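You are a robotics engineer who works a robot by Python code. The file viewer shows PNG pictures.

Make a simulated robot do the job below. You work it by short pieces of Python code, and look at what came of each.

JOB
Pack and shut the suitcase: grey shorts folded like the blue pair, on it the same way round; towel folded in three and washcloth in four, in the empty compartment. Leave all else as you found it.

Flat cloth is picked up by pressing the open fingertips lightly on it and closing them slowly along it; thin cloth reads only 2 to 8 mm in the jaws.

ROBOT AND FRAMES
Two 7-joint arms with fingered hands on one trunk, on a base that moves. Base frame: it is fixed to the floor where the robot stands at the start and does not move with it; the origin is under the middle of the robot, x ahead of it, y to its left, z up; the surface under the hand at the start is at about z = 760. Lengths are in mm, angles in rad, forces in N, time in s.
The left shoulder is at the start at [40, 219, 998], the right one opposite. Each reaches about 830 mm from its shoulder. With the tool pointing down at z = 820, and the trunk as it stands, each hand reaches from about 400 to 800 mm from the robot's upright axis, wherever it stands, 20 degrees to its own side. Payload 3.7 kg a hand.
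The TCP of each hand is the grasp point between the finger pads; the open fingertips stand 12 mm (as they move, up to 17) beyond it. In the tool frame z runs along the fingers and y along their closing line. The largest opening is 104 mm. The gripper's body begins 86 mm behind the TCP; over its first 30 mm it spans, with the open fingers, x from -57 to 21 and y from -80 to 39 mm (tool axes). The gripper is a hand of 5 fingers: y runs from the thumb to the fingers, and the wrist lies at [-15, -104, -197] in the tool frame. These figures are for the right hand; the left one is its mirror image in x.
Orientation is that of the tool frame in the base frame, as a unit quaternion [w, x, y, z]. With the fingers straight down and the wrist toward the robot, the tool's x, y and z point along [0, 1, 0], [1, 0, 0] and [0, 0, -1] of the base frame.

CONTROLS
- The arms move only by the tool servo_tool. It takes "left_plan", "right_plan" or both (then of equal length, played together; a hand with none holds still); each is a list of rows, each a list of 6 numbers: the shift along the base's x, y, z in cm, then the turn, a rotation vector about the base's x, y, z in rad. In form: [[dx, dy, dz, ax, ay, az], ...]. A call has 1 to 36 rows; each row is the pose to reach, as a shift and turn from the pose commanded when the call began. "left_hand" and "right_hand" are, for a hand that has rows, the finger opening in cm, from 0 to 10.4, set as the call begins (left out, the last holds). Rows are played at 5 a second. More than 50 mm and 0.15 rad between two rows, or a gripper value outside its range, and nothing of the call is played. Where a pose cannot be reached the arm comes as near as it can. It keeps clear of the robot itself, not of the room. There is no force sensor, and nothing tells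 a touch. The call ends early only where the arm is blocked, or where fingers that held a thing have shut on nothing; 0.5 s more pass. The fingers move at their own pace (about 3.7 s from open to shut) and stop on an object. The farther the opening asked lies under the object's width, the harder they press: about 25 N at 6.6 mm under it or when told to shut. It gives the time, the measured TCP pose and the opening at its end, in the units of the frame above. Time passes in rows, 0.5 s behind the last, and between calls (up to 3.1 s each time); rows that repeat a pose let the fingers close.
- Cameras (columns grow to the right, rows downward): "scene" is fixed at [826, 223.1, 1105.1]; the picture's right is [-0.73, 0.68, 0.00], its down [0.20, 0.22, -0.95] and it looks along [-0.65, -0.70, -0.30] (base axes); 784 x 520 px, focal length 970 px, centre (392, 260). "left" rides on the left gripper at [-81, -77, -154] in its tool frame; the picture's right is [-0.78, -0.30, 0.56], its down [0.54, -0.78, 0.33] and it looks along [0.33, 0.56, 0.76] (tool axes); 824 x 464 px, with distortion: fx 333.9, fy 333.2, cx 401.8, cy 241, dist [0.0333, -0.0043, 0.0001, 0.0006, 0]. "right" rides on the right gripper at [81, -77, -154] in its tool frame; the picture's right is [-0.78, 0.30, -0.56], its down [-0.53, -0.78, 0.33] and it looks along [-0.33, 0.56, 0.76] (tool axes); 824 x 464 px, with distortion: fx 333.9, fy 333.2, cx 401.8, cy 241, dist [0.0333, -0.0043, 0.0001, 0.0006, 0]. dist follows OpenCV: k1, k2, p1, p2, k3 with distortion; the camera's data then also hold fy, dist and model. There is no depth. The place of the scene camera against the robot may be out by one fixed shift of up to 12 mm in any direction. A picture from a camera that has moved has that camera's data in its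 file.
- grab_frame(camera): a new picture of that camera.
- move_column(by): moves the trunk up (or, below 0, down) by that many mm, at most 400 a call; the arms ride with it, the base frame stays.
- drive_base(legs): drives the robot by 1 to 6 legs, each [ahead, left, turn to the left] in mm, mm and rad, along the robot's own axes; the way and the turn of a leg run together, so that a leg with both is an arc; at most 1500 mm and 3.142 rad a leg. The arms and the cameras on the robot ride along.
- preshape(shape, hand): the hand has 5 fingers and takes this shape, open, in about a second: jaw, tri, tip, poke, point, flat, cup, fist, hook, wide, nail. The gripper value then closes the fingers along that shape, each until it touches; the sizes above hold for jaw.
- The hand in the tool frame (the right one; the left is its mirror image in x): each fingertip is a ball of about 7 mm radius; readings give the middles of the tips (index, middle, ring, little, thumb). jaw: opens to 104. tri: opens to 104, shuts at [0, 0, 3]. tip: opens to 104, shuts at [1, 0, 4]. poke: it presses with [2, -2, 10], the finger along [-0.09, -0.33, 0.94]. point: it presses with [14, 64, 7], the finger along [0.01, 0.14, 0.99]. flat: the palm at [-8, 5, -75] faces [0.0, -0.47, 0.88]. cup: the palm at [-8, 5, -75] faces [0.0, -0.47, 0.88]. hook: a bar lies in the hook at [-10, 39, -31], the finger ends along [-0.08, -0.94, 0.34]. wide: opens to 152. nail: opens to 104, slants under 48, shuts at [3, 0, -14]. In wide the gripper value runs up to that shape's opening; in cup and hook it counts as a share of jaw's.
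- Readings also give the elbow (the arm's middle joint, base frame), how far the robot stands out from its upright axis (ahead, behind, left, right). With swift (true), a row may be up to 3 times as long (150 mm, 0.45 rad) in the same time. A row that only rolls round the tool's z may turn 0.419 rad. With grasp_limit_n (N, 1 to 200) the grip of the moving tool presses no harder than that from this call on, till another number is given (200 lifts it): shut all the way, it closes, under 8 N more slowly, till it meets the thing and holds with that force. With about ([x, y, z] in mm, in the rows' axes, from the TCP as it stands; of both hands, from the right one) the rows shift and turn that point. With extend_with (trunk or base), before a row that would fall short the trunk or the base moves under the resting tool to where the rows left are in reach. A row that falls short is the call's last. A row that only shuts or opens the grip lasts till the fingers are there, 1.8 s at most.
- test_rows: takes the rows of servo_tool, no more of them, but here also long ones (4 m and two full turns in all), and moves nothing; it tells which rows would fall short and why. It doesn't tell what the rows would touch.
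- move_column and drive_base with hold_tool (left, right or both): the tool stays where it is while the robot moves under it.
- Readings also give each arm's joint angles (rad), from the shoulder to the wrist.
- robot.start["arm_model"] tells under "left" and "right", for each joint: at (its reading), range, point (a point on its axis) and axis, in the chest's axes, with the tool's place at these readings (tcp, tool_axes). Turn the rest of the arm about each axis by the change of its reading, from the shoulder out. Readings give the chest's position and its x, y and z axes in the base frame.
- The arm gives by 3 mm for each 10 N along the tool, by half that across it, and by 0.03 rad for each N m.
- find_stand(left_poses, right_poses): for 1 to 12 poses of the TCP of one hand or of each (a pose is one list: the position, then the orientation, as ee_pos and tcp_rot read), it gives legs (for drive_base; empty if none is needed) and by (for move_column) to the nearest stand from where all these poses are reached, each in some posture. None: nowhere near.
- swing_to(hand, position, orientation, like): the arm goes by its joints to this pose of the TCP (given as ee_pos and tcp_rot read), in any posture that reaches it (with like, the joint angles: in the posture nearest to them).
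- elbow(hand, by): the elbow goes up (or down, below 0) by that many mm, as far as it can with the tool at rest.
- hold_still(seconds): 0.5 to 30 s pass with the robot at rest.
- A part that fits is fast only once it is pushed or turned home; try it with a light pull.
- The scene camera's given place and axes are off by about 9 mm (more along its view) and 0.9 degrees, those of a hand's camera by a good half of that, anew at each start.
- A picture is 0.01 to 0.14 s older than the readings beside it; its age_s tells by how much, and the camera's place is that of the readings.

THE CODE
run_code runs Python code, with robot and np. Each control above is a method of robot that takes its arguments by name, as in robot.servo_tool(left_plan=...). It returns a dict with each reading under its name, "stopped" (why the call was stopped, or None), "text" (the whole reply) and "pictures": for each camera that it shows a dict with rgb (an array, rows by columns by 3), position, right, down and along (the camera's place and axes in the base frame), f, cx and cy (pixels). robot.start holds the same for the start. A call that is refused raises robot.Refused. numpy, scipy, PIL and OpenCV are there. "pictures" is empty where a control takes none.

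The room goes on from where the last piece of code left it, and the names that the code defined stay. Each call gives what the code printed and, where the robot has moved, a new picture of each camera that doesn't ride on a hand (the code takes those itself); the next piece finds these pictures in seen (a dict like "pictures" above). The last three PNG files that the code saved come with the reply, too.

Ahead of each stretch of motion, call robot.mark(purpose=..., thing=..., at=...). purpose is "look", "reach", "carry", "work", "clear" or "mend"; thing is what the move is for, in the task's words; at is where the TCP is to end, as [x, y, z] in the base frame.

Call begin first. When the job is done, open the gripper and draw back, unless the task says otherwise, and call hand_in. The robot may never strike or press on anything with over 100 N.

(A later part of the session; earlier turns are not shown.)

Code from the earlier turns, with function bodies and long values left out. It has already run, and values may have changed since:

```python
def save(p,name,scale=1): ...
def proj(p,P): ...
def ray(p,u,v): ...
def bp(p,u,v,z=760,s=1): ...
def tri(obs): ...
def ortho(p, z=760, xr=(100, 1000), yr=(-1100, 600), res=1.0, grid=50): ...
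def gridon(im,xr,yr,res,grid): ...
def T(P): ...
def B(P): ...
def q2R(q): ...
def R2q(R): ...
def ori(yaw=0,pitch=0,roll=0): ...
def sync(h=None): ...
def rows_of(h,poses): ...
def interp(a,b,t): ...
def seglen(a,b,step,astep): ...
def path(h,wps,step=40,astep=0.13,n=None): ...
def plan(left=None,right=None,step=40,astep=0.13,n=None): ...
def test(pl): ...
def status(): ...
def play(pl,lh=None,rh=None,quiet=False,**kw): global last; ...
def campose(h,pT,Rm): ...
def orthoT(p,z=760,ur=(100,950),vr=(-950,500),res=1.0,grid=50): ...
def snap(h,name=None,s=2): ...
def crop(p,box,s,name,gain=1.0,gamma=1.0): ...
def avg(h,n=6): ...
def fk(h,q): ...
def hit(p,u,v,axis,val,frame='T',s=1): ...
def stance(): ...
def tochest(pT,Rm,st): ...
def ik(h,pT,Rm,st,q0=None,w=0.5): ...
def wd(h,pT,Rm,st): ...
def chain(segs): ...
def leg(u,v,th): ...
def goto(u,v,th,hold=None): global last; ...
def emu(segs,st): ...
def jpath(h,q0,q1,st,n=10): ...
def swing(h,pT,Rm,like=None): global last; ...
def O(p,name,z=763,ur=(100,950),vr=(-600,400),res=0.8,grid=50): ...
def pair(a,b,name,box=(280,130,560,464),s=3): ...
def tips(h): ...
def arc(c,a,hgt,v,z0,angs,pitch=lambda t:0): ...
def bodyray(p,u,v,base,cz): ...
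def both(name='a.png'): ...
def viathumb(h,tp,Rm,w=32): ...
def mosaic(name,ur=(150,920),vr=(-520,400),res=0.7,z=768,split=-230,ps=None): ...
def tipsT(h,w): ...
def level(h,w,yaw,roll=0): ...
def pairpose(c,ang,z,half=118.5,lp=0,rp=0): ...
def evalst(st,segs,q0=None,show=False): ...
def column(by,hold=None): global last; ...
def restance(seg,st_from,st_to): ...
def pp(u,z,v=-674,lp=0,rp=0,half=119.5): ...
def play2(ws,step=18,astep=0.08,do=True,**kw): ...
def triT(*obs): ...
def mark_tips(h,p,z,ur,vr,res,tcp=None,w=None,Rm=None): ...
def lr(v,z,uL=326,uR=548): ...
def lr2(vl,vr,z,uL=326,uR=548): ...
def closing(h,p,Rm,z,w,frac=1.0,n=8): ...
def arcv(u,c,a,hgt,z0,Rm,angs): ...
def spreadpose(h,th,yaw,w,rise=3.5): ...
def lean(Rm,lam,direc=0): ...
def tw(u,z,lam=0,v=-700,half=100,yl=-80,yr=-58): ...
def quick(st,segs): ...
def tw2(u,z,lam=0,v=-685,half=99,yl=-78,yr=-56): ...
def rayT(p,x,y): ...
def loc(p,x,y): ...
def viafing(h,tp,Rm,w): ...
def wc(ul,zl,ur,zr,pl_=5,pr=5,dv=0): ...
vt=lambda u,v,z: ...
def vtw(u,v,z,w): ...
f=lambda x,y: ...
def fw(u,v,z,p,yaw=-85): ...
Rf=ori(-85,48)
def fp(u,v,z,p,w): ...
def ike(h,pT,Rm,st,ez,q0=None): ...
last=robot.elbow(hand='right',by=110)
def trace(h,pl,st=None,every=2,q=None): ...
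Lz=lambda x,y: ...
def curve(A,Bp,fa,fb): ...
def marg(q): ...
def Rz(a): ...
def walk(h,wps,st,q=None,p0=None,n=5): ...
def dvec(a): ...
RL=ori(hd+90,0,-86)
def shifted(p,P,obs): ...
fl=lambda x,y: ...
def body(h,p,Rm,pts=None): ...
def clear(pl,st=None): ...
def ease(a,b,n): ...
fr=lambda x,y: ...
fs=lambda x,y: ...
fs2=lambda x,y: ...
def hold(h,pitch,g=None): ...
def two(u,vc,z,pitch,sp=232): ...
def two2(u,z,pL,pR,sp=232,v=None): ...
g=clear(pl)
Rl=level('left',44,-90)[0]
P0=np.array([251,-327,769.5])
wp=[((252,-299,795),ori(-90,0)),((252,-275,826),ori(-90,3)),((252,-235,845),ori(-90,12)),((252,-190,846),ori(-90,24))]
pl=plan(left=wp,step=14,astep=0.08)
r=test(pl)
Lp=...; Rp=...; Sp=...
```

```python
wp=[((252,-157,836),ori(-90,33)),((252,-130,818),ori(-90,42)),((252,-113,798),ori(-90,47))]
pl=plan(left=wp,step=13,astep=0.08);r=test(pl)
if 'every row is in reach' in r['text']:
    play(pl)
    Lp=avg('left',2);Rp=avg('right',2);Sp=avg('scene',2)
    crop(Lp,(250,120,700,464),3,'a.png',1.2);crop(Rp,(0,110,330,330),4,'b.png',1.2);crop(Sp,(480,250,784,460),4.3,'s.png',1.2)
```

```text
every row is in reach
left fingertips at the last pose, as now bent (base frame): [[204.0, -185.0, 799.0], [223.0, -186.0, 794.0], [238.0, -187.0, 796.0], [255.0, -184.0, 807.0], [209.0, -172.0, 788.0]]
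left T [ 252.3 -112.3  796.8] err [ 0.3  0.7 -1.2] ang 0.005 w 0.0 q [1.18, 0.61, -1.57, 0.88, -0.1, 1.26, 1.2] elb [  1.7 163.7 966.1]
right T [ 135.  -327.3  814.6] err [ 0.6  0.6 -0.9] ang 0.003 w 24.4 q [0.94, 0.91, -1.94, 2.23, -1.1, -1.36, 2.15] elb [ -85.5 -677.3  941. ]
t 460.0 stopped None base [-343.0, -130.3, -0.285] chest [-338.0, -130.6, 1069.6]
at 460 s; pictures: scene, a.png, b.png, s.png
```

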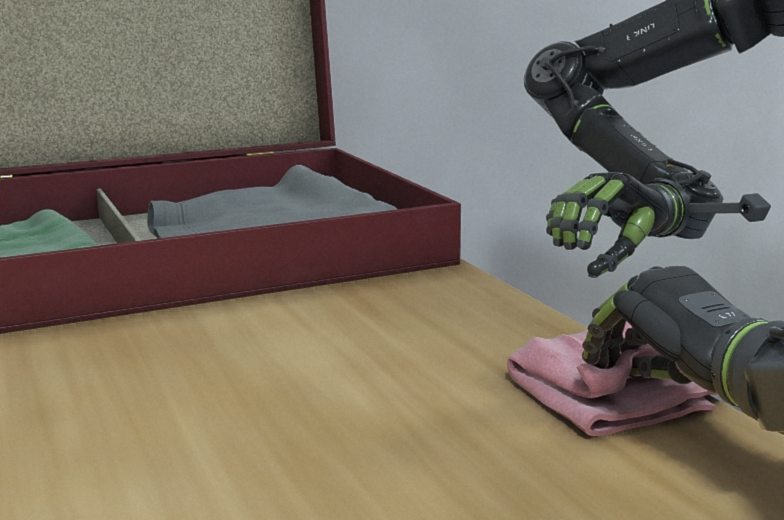

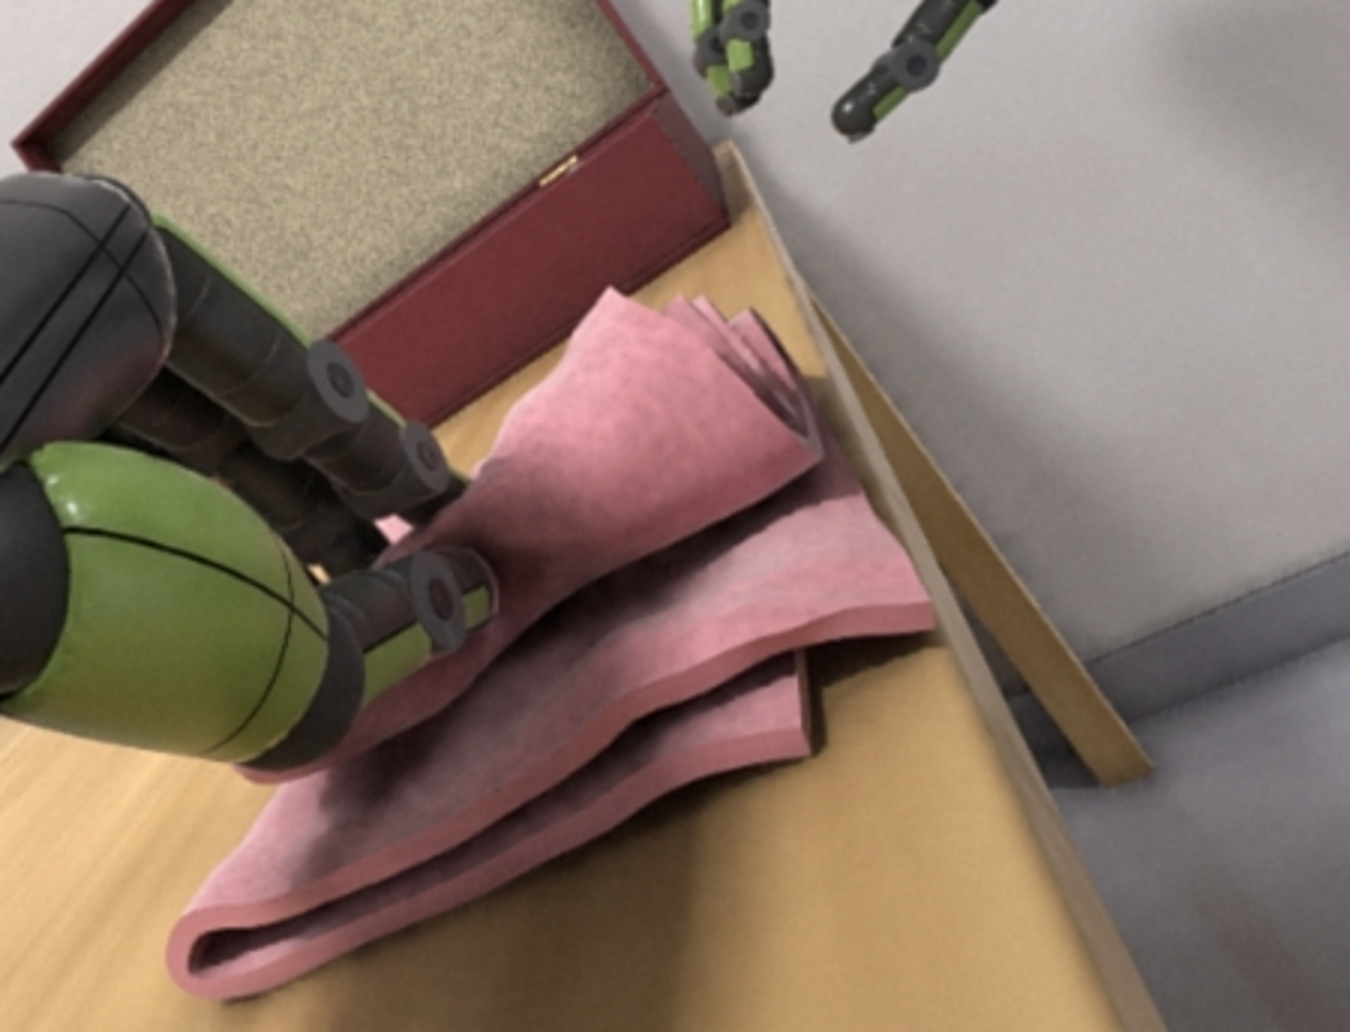

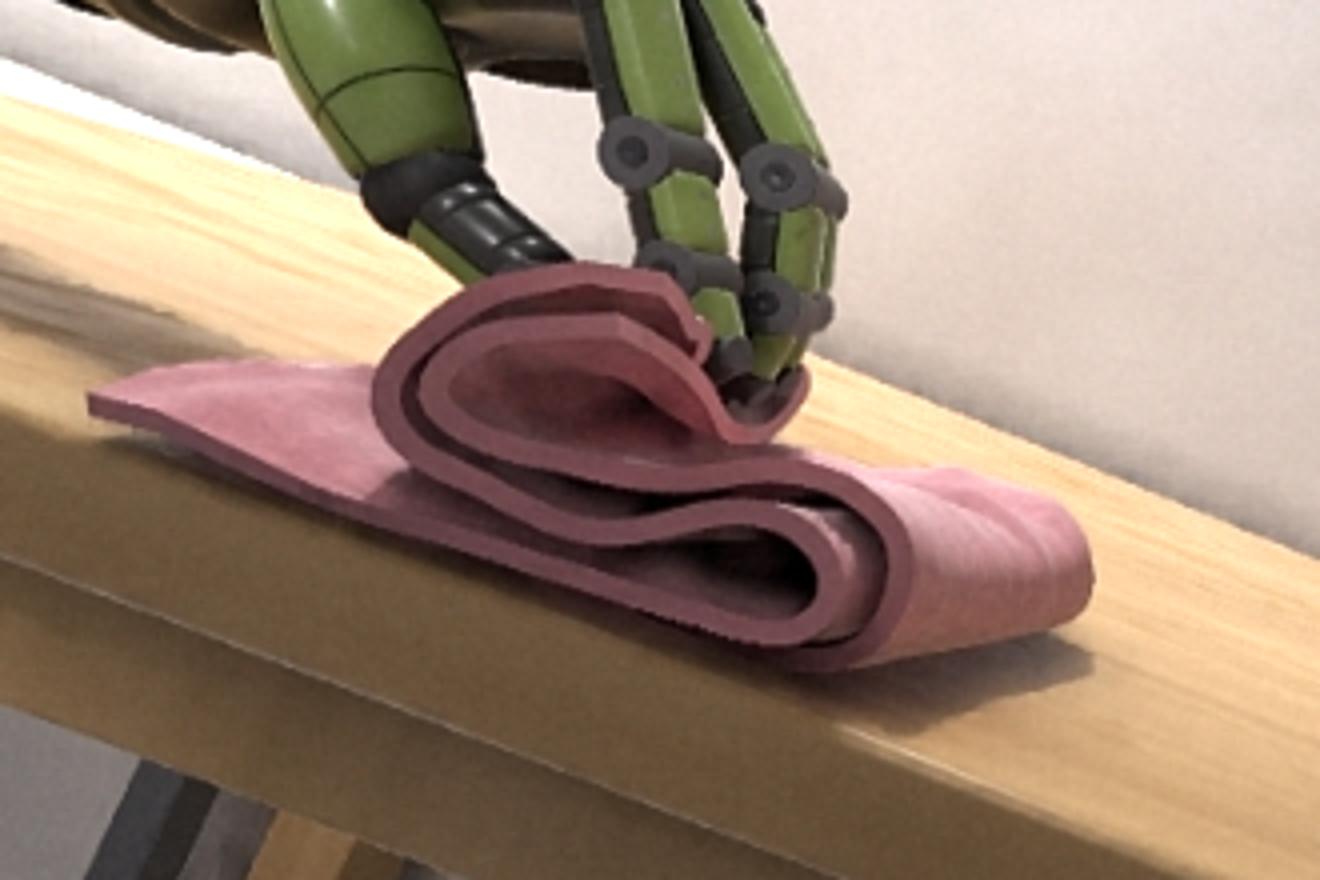

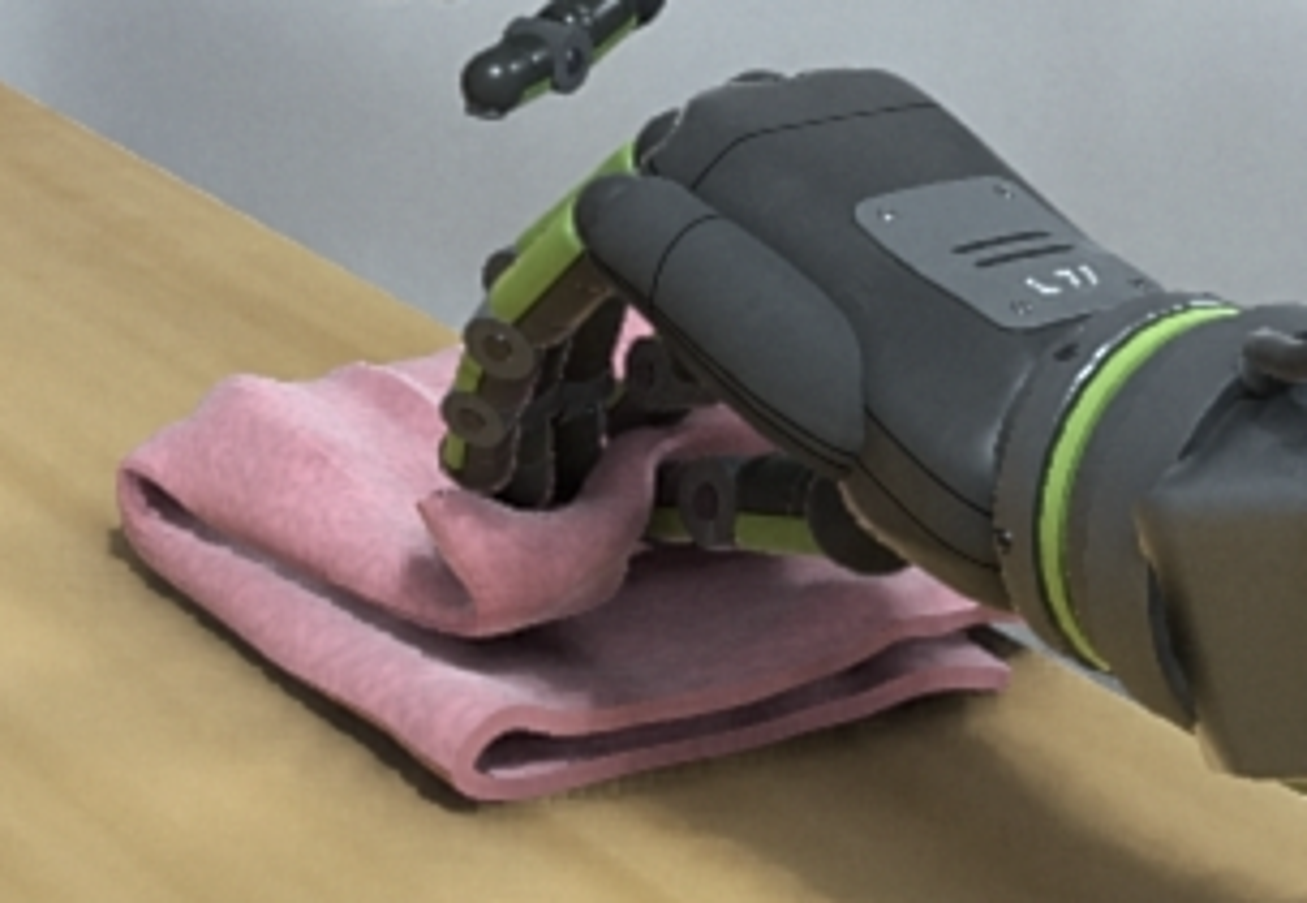

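```python
def prof(pts,u):
    P=np.array([hit(Rp,x/4,110+y/4,0,u) for x,y in pts]);return P[:,1:].round().tolist(),np.r_[0,np.cumsum(np.linalg.norm(np.diff(P,axis=0),axis=1))].round()
print(prof([(88,402),(300,490),(550,565),(720,628),(800,625),(833,575),(800,520),(720,512),(610,535),(520,510),(410,450),(382,395),(420,325),(500,280),(600,272),(665,285),(705,350)],189))
print(prof([(500,565),(720,635),(830,658),(885,610),(900,540),(850,480),(770,462),(660,480),(520,450),(430,390),(460,335),(540,322),(625,325),(700,390),(735,435)],195))
for k in('fw','fp','vt','vtw'): print(k,globals()[k])
print(T(Rf[:,1]),T(Rf[:,2]),tips('left').round())
```

```text
([[-79.0, 769.0], [-113.0, 768.0], [-154.0, 772.0], [-183.0, 772.0], [-195.0, 778.0], [-196.0, 788.0], [-188.0, 794.0], [-175.0, 791.0], [-160.0, 780.0], [-146.0, 779.0], [-126.0, 781.0], [-118.0, 788.0], [-119.0, 801.0], [-128.0, 813.0], [-141.0, 821.0], [-152.0, 823.0], [-162.0, 815.0]], array([  0.,  35.,  75., 104., 117., 128., 139., 152., 170., 185., 204., 215., 228., 243., 258., 269., 282.]))
([[-142.0, 767.0], [-180.0, 769.0], [-199.0, 773.0], [-204.0, 784.0], [-202.0, 797.0], [-190.0, 803.0], [-176.0, 801.0], [-161.0, 791.0], [-138.0, 787.0], [-120.0, 790.0], [-121.0, 801.0], [-132.0, 808.0], [-145.0, 813.0], [-160.0, 808.0], [-169.0, 803.0]], array([  0.,  38.,  57.,  69.,  82.,  96., 110., 128., 151., 169., 180., 193., 206., 223., 233.]))
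fw <function fw at 0x7f7d4e570040>
fp <function fp at 0x7f7d4ee10180>
vt <function <lambda> at 0x7f7d4e5113a0>
vtw <function vtw at 0x7f7d4e572020>
[ 0.1 -0.7  0.7] [ 0.1 -0.7 -0.7] [[ 246. -121.  798.]
 [ 266. -116.  794.]
 [ 281. -113.  796.]
 [ 296. -105.  807.]
 [ 248. -106.  788.]]
at 460 s; pictures: none, as the robot has not moved
```

```python
tl=tips('left');print(((proj(Sp,B(tl))-[480,250])*4.3).round().tolist())
Sc=shifted(Sp,tl[3],(480+478/4.3,250+465/4.3))
def profS(pts,u):
    P=np.array([hit(Sc,480+x/4.3,250+y/4.3,0,u) for x,y in pts]);return P[:,1:].round().tolist(),np.r_[0,np.cumsum(np.linalg.norm(np.diff(P,axis=0),axis=1))].round()
for u_ in (312,320):
    print(profS([(452,760),(290,660),(135,545),(118,480),(150,462),(290,555),(400,612),(478,630),(465,580),(420,505)],u_))
print([hit(Sc,480+x/4.3,250+y/4.3,2,z).round() for x,y,z in((452,760,768),(135,555,764),(1005,680,766),(118,480,778))])
Lc=dict(Lp);Lc['position']=np.array(Lp['position'])+q2R(last['left_tcp_rot'])@(RL.T@B([3,-1.8,5.1]))
print([hit(Lc,250+x/3,120+y/3,2,z).round() for x,y,z in((170,965,768),(808,745,767),(932,618,770))])
print('far corner',triT((Lc,250+170/3,120+965/3),(Sc,480+452/4.3,250+760/4.3)))
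print('near tip',triT((Lc,250+612/3,120+290/3),(Rp,705/4,110+350/4)),triT((Lc,250+612/3,120+290/3),(Rp,665/4,110+278/4)))
```

```text
[[586.0, 458.0], [517.0, 507.0], [461.0, 514.0], [427.0, 493.0], [622.0, 536.0]]
([[-87.0, 761.0], [-135.0, 759.0], [-187.0, 762.0], [-194.0, 773.0], [-183.0, 781.0], [-137.0, 780.0], [-103.0, 782.0], [-82.0, 788.0], [-86.0, 795.0], [-100.0, 804.0]], array([  0.,  49., 101., 114., 127., 174., 207., 229., 238., 254.]))
([[-77.0, 767.0], [-124.0, 766.0], [-175.0, 768.0], [-182.0, 779.0], [-171.0, 787.0], [-126.0, 786.0], [-93.0, 788.0], [-72.0, 794.0], [-76.0, 801.0], [-90.0, 810.0]], array([  0.,  48.,  99., 112., 125., 170., 203., 225., 234., 249.]))
[array([321., -75., 768.]), array([ 318., -179.,  764.]), array([210., -59., 766.]), array([ 319., -184.,  778.])]
[array([323., -77., 768.]), array([198., -59., 767.]), array([179., -67., 770.])]
far corner (array([321.2, -75.5, 768.5]), [array([0.3, 1.1]), array([-0.1, -0.7])])
near tip (array([ 201.7, -154.4,  813.3]), [array([-0.8, -0.8]), array([-0.6,  0.9])]) (array([ 200.2, -143.2,  818.8]), [array([-5.4, -5.7]), array([-4. ,  5.3])])
at 460 s; pictures: none, as the robot has not moved
```

```python
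robot.mark(purpose='mend',thing='washcloth',at=B([252,-120,798]).tolist())
wp=[((252,-132,820),ori(-90,42)),((252,-165,838),ori(-91,32)),((252,-215,842),ori(-92,20)),((252,-262,824),ori(-94,10)),((252,-287,803),ori(-96,6))]
pl=plan(left=wp,step=17,astep=0.09);r=test(pl)
if 'every row is in reach' in r['text']:
    play(pl)
    Lp=avg('left',2);Rp=avg('right',2);Sp=avg('scene',2)
    crop(Rp,(0,110,450,380),3,'b.png',1.2);crop(Sp,(430,230,750,460),4,'s.png',1.2)
```

```text
every row is in reach
left fingertips at the last pose, as now bent (base frame): [[154.0, -350.0, 797.0], [175.0, -352.0, 797.0], [189.0, -357.0, 801.0], [203.0, -363.0, 814.0], [163.0, -336.0, 799.0]]
left T [ 252.9 -287.4  801.8] err [ 0.9 -0.4 -1.2] ang 0.007 w 0.0 q [1.61, 0.12, -2.0, 0.95, -0.52, 0.89, 1.85] elb [  67.5   19.4 1074.1]
right T [ 134.7 -328.1  814.7] err [ 0.3 -0.2 -0.8] ang 0.000 w 24.4 q [0.94, 0.91, -1.94, 2.23, -1.1, -1.36, 2.15] elb [ -85.4 -677.4  940.1]
t 463.4 stopped None base [-343.0, -130.3, -0.285] chest [-338.3, -131.8, 1069.5]
at 463 s; pictures: scene, b.png, s.png
```

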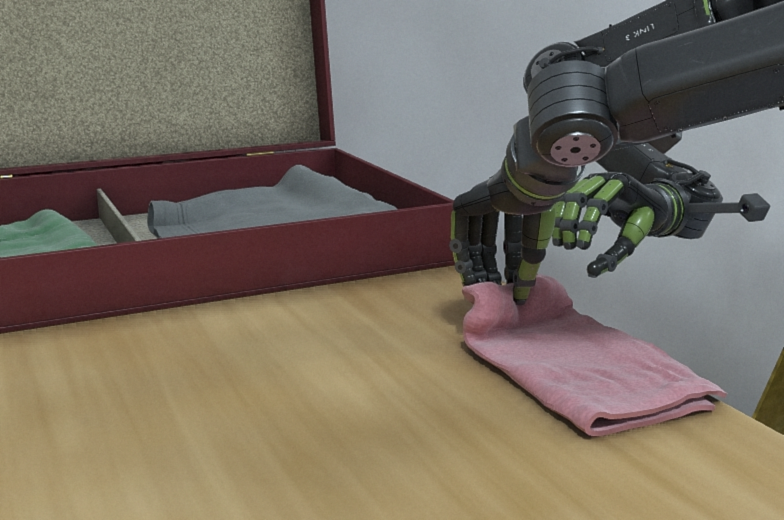

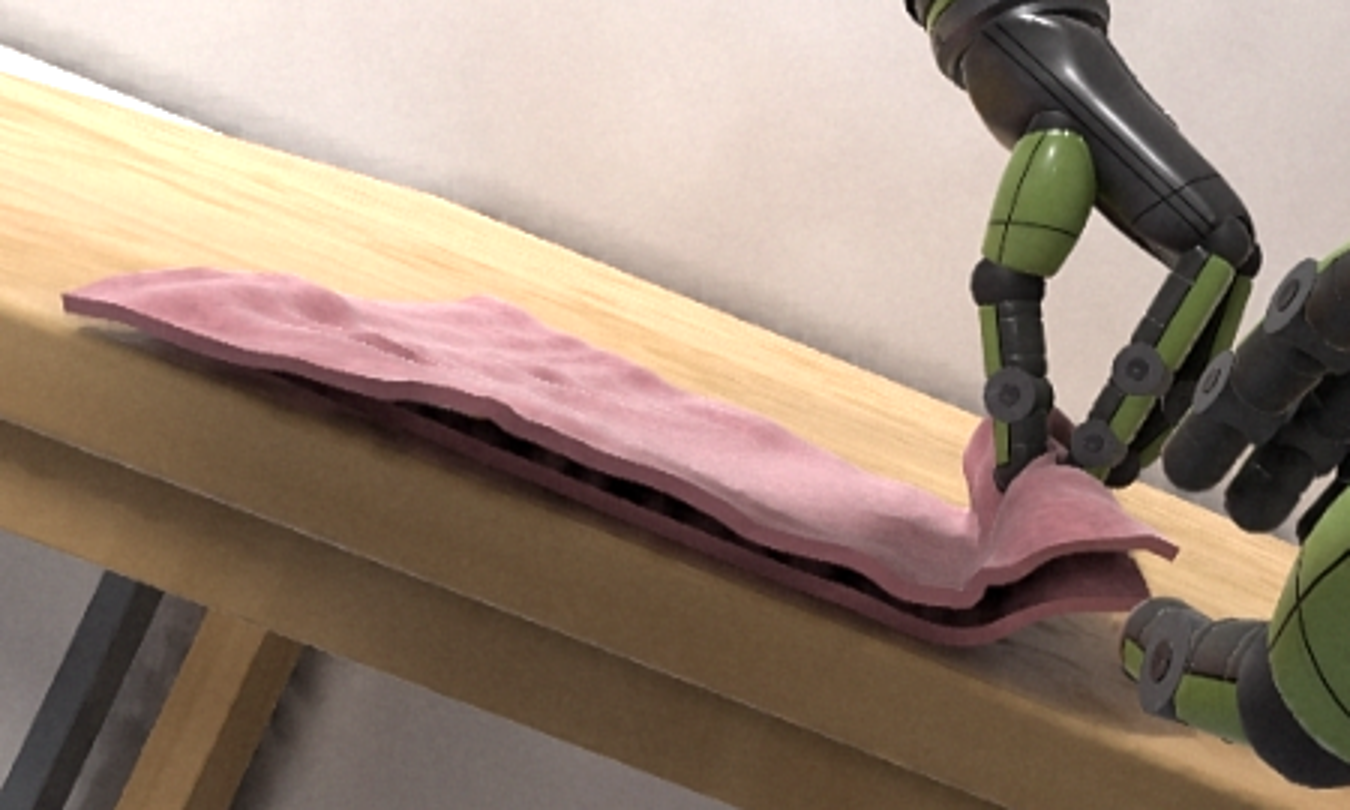

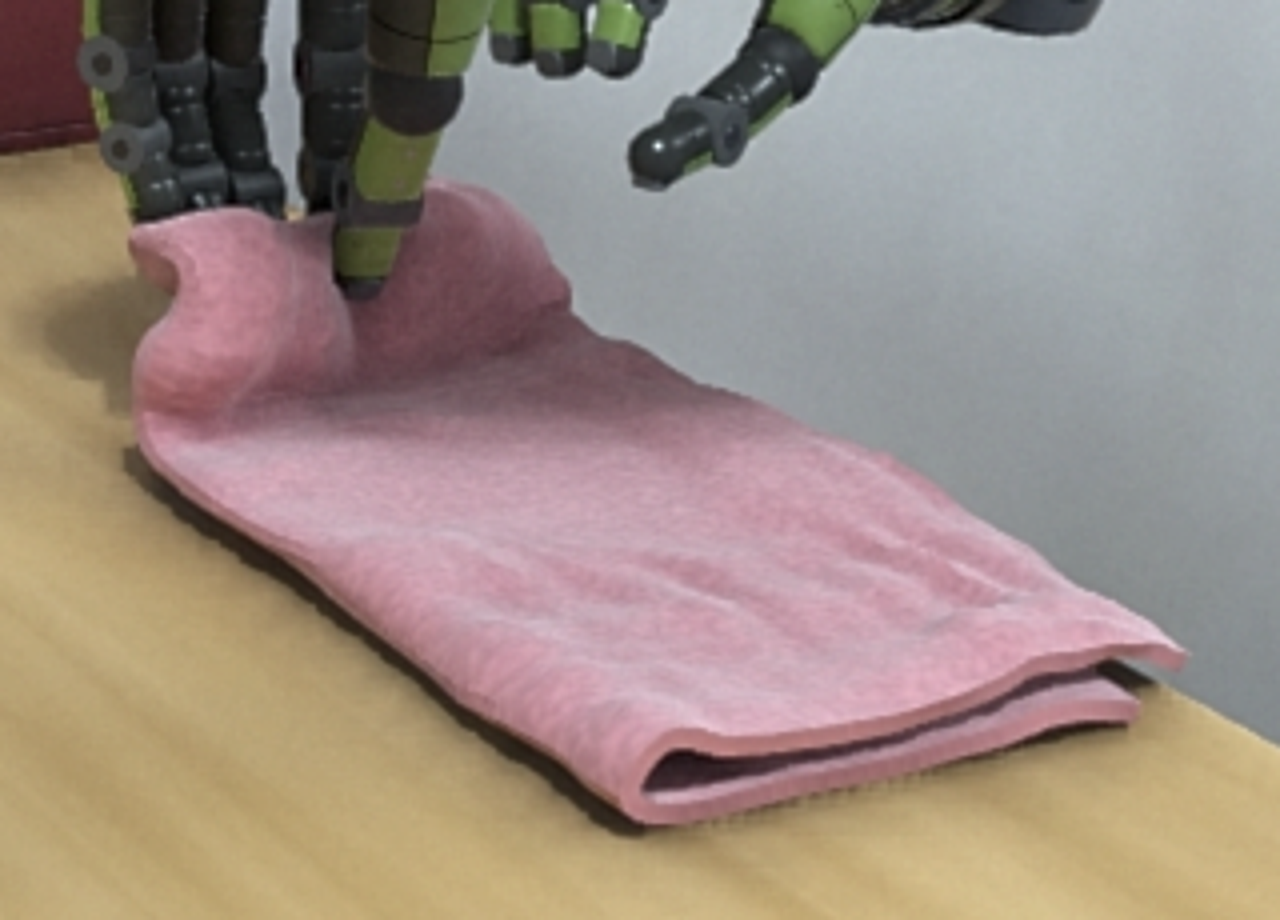

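```python
robot.mark(purpose='work',thing='washcloth',at=B([252,-122,798]).tolist())
wp=[((252,-255,817),ori(-96,13)),((252,-215,824),ori(-96,23)),((252,-175,822),ori(-96,33)),((252,-148,812),ori(-96,41)),((252,-130,800),ori(-96,46))]
pl=plan(left=wp,step=14,astep=0.08);r=test(pl)
if 'every row is in reach' in r['text']:
    play(pl)
    Lp=avg('left',2);Rp=avg('right',2);Sp=avg('scene',2)
    crop(Lp,(250,120,700,464),3,'a.png',1.2);crop(Rp,(0,110,330,330),4,'b.png',1.2);crop(Sp,(480,250,784,460),4.3,'s.png',1.2)
```

```text
every row is in reach
left fingertips at the last pose, as now bent (base frame): [[198.0, -200.0, 800.0], [217.0, -202.0, 796.0], [233.0, -206.0, 798.0], [250.0, -205.0, 809.0], [205.0, -188.0, 789.0]]
left T [ 253.  -129.9  799.1] err [ 1.   0.1 -0.9] ang 0.003 w 0.0 q [1.2, 0.48, -1.59, 0.72, -0.14, 1.39, 1.22] elb [ 20.  129.5 970. ]
right T [ 134.7 -327.2  814.4] err [ 0.3  0.7 -1.1] ang 0.000 w 24.4 q [0.93, 0.9, -1.94, 2.22, -1.11, -1.36, 2.15] elb [ -85.7 -676.2  942.9]
t 466.8 stopped None base [-343.0, -130.3, -0.285] chest [-338.3, -131.0, 1073.6]
at 467 s; pictures: scene, a.png, b.png, s.png
```

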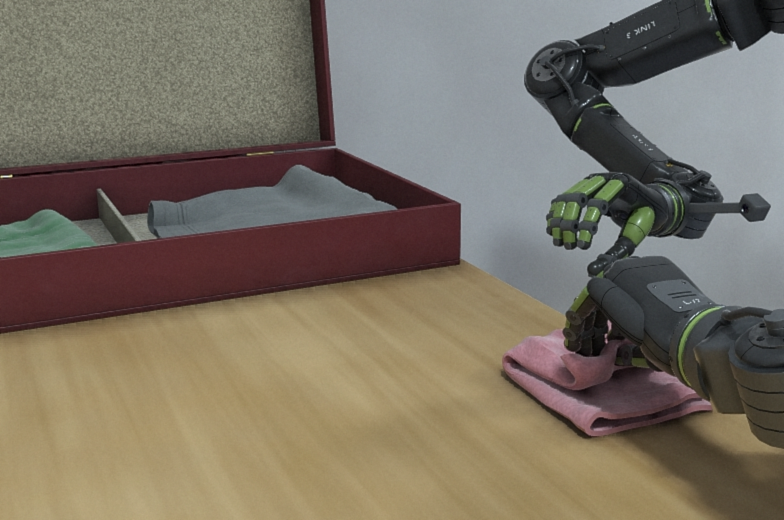

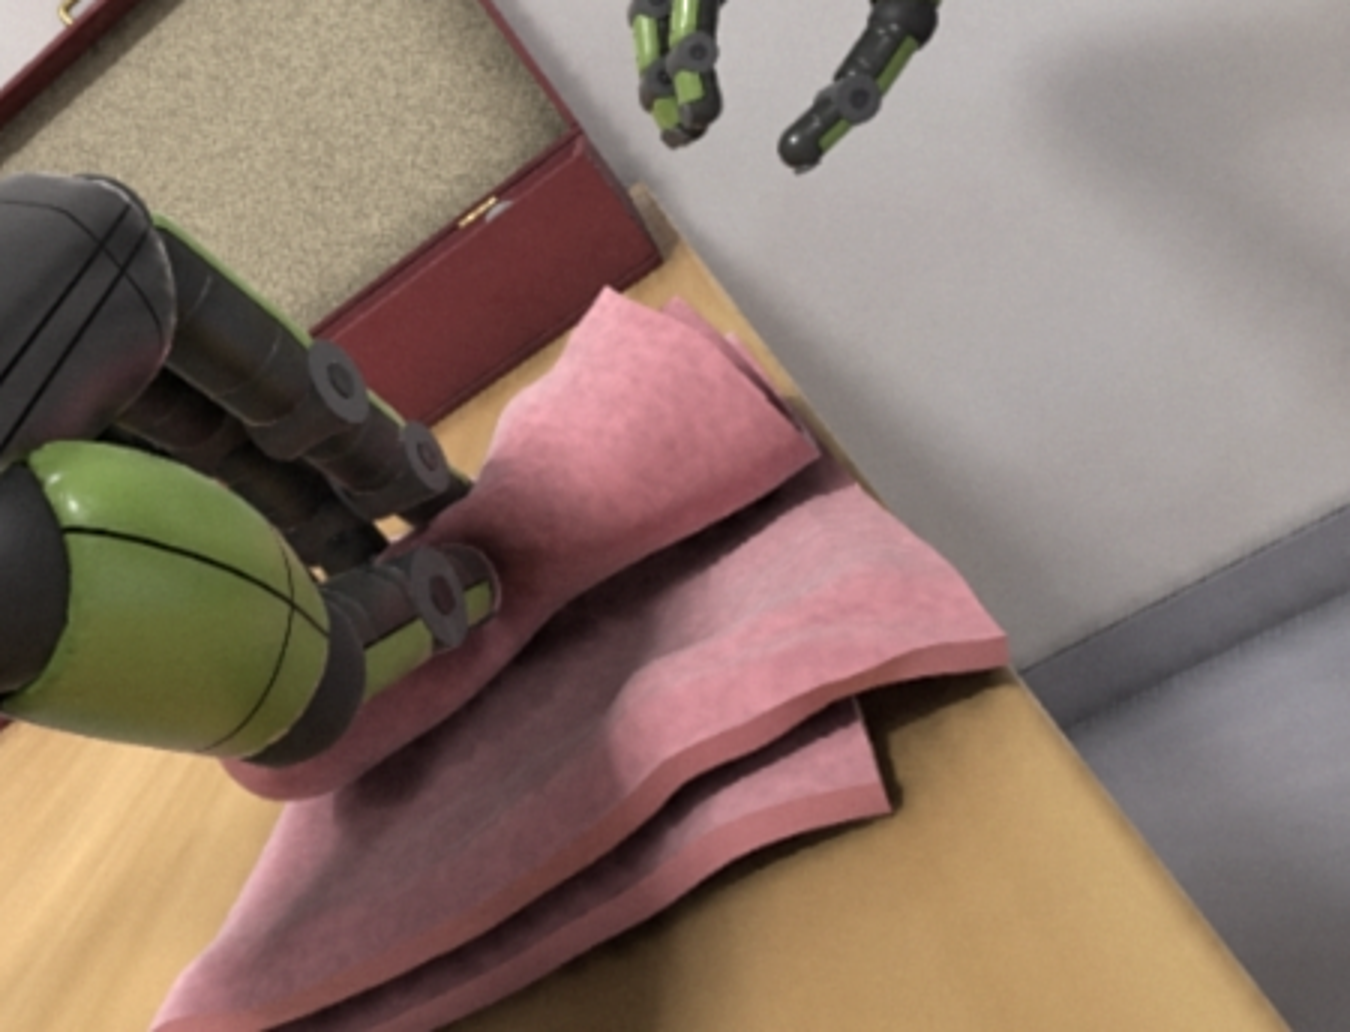

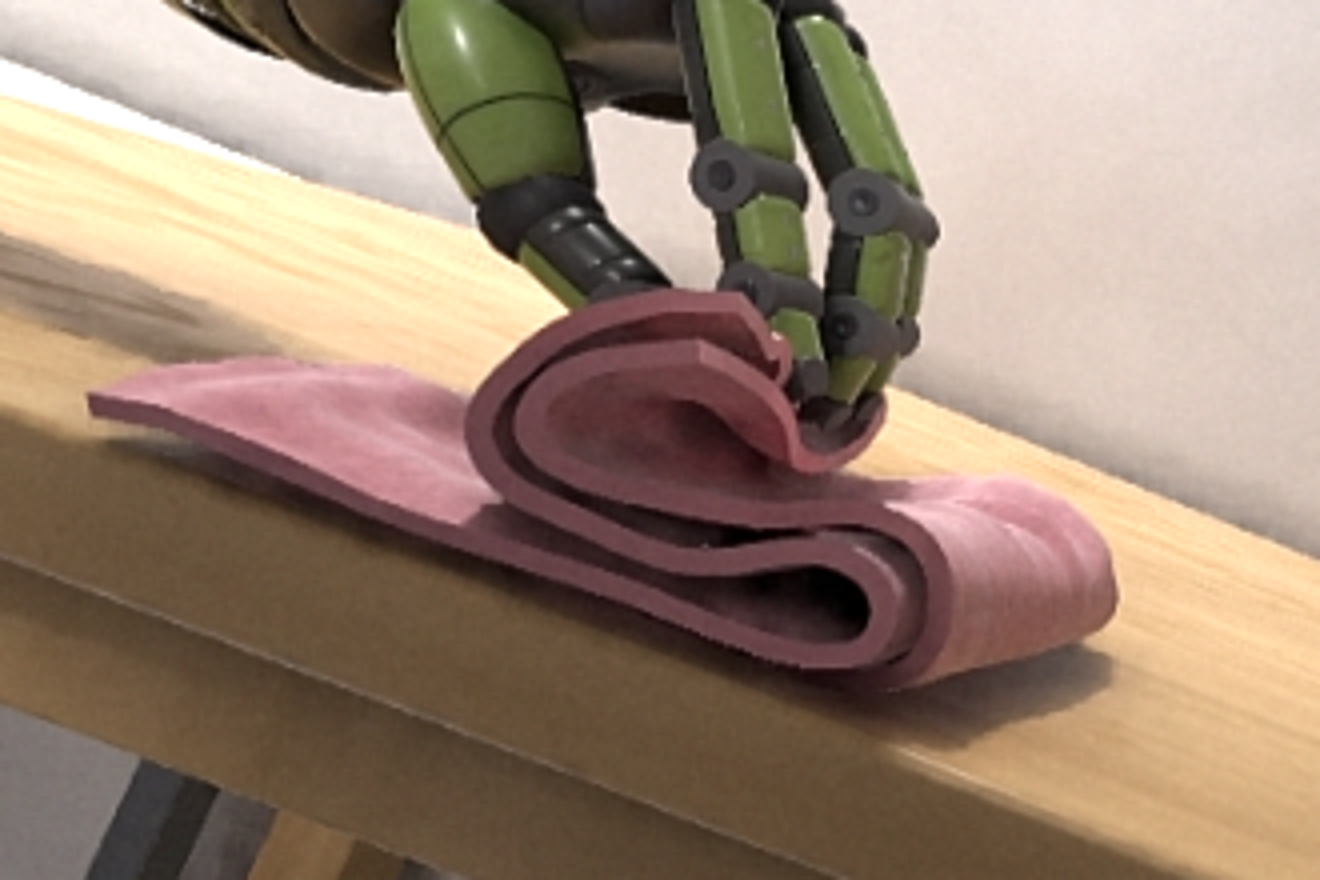

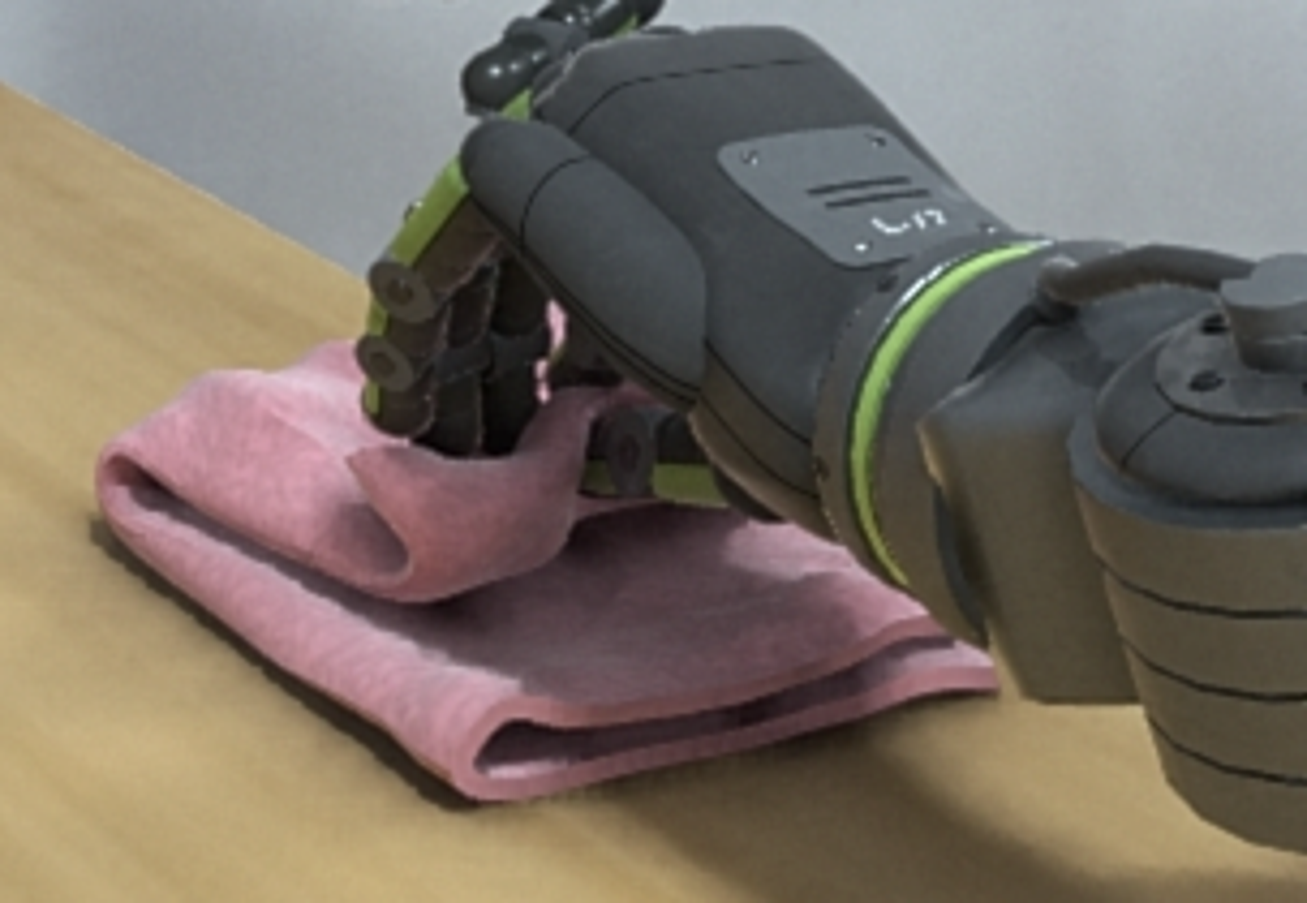

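```python
th0=tips('left')[4];print(th0)
pl={'left':[]}
for w_,dv,pit in ((3,1,46),(8,3,45),(14,6,43),(20,9,41),(26,13,38),(32,17,35),(38,21,32),(44,25,29),(44,28,26)):
    Rm=ori(-96+6*w_/44,pit);pl['left'].append((B(viathumb('left',[250,th0[1]+dv,791+dv*0.1],Rm,w_+2)),Rm))
print([T(p).round().tolist() for p,_ in pl['left']])
r=test(pl)
if 'every row is in reach' in r['text']:
    robot.mark(purpose='work',thing='washcloth',at=pl['left'][-1][0].tolist())
    play(pl,lh=44)
    Lp=avg('left',2);Rp=avg('right',2);Sp=avg('scene',2)
    crop(Lp,(250,120,700,464),3,'a.png',1.2);crop(Rp,(0,110,330,330),4,'b.png',1.2);crop(Sp,(480,250,784,460),4.3,'s.png',1.2);print(tips('left').round())
```

```text
[ 250.  -125.1  790.8]
[[250.0, -129.0, 800.0], [249.0, -129.0, 802.0], [249.0, -128.0, 804.0], [249.0, -128.0, 806.0], [249.0, -127.0, 808.0], [249.0, -126.0, 809.0], [250.0, -126.0, 810.0], [250.0, -125.0, 811.0], [250.0, -123.0, 810.0]]
every row is in reach
left fingertips at the last pose, as now bent (base frame): [[198.0, -195.0, 807.0], [219.0, -195.0, 805.0], [234.0, -196.0, 808.0], [249.0, -197.0, 821.0], [205.0, -180.0, 803.0]]
left T [ 251.2 -123.4  809.6] err [ 1.2 -0.2 -0.3] ang 0.006 w 44.4 q [1.42, 0.65, -1.77, 1.15, -0.37, 0.99, 1.5] elb [  10.8  175.  1030.9]
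right T [ 134.8 -327.1  814.4] err [ 0.4  0.7 -1.1] ang 0.000 w 24.4 q [0.93, 0.9, -1.94, 2.22, -1.11, -1.36, 2.15] elb [ -85.7 -676.2  942.9]
t 469.1 stopped None base [-343.0, -130.3, -0.285] chest [-338.3, -131.0, 1073.6]
[[ 245. -151.  818.]
 [ 262. -152.  820.]
 [ 279. -150.  823.]
 [ 294. -147.  834.]
 [ 251.  -98.  794.]]
at 469 s; pictures: scene, a.png, b.png, s.png
```

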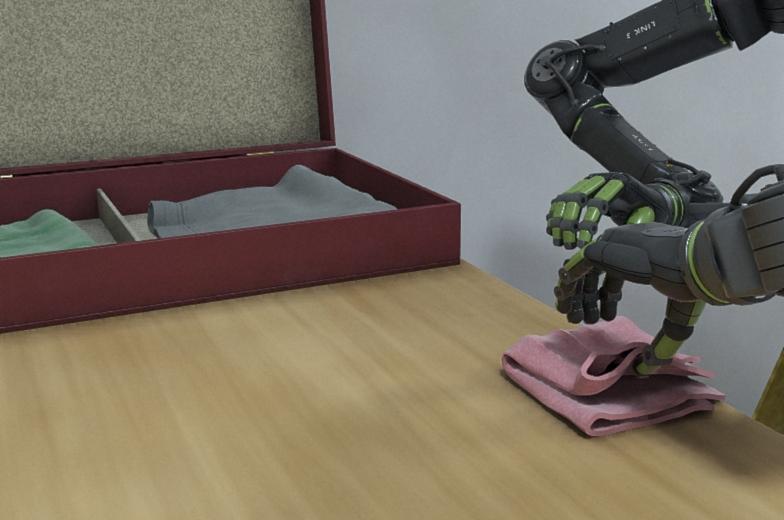

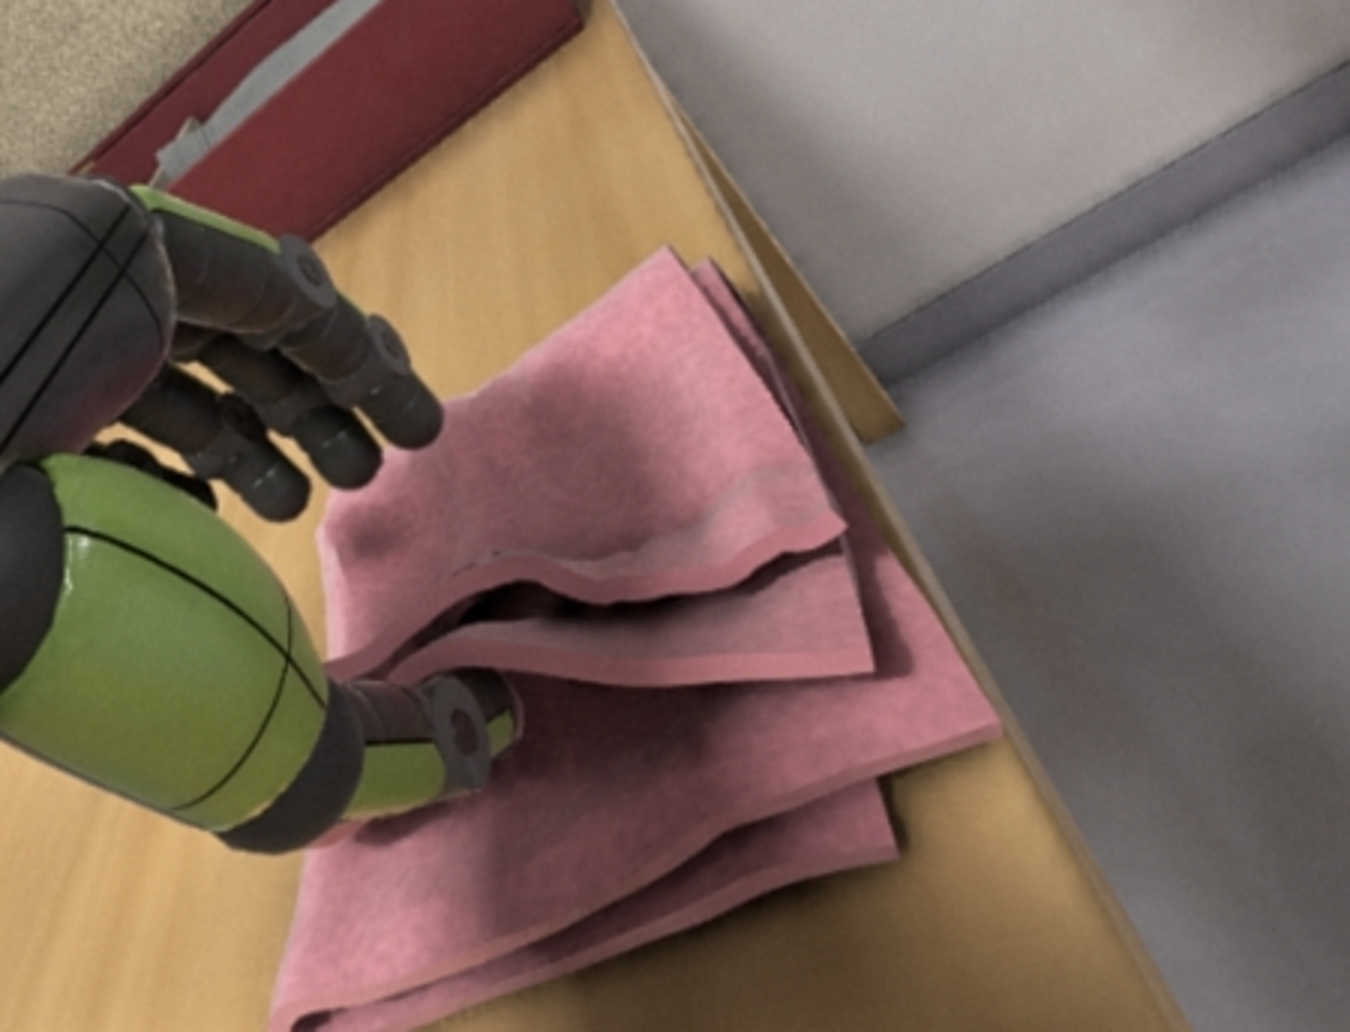

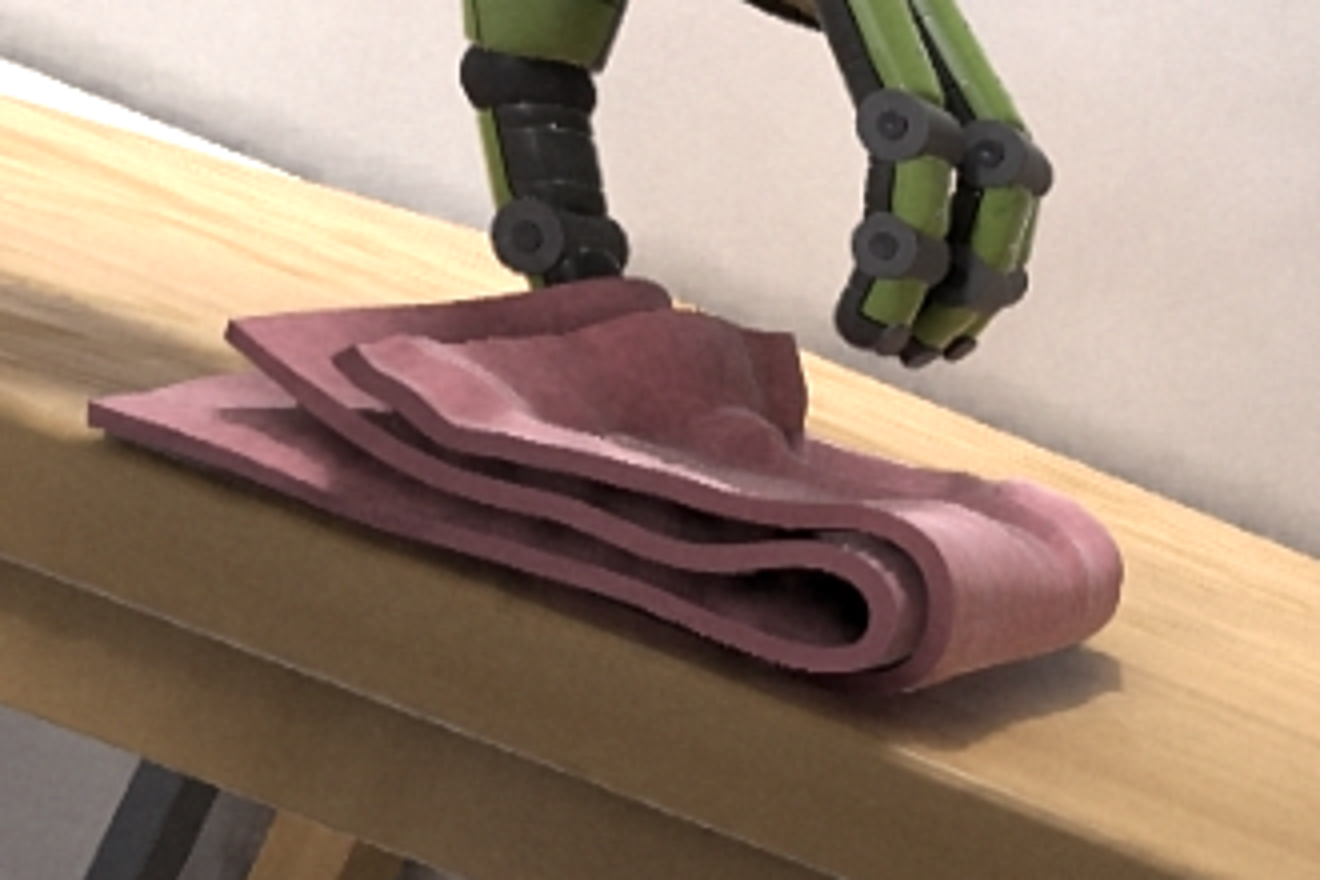

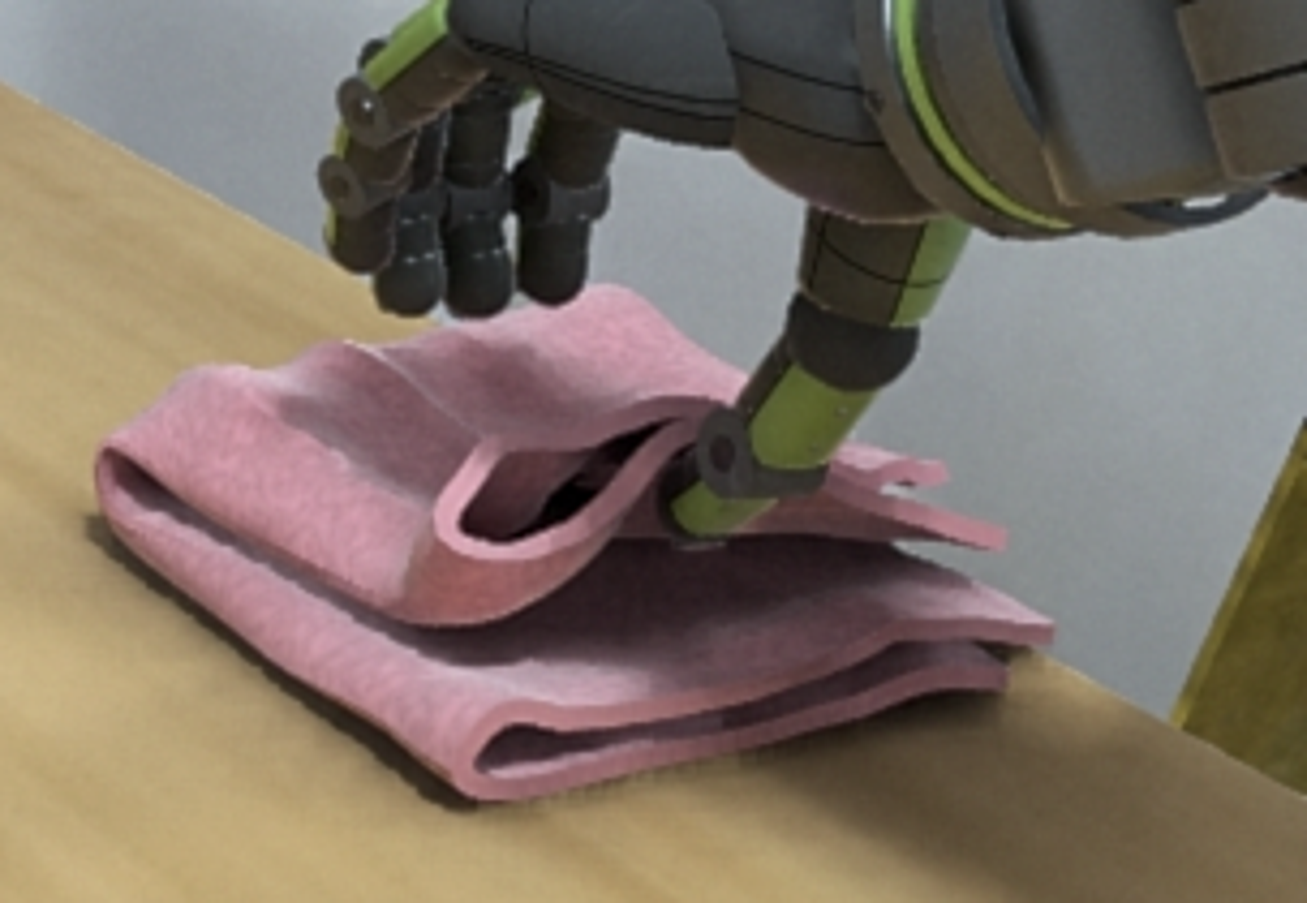

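```python
wp=[(viathumb('left',[253,-72,794],ori(-90,20),44),ori(-90,20)),
    (viafing('left',[260,-112,802],ori(-88,6),44),ori(-88,6)),
    (viafing('left',[264,-85,796],ori(-88,3),44),ori(-88,3)),
    (viafing('left',[264,-55,797],ori(-88,3),44),ori(-88,3)),
    ((262,15,830),ori(-86,8))]
pl=plan(left=wp,step=14,astep=0.08);r=test(pl)
if 'every row is in reach' in r['text']:
    robot.mark(purpose='clear',thing='washcloth',at=pl['left'][-1][0].tolist())
    play(pl)
    Lp=avg('left',2);Rp=avg('right',2);Sp=avg('scene',2)
    crop(Lp,(300,50,750,400),3,'a.png',1.2);crop(Rp,(0,110,330,330),4,'b.png',1.2);crop(Sp,(480,250,784,460),4.3,'s.png',1.2)
```

```text
every row is in reach
left fingertips at the last pose, as now bent (base frame): [[245.0, -86.0, 829.0], [261.0, -90.0, 830.0], [278.0, -94.0, 833.0], [291.0, -97.0, 845.0], [263.0, -30.0, 822.0]]
left T [263.2  15.3 829.4] err [ 1.2  0.3 -0.6] ang 0.004 w 44.4 q [1.67, 0.77, -1.99, 1.09, -0.51, 1.14, 1.61] elb [  -9.3  205.1 1087.1]
right T [ 134.7 -326.9  814.5] err [ 0.3  1.  -1. ] ang 0.002 w 24.4 q [0.94, 0.91, -1.94, 2.23, -1.1, -1.36, 2.15] elb [ -85.6 -677.3  940.9]
t 472.3 stopped None base [-343.0, -130.3, -0.285] chest [-338.4, -130.5, 1069.8]
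at 472 s; pictures: scene, a.png, b.png, s.png
```

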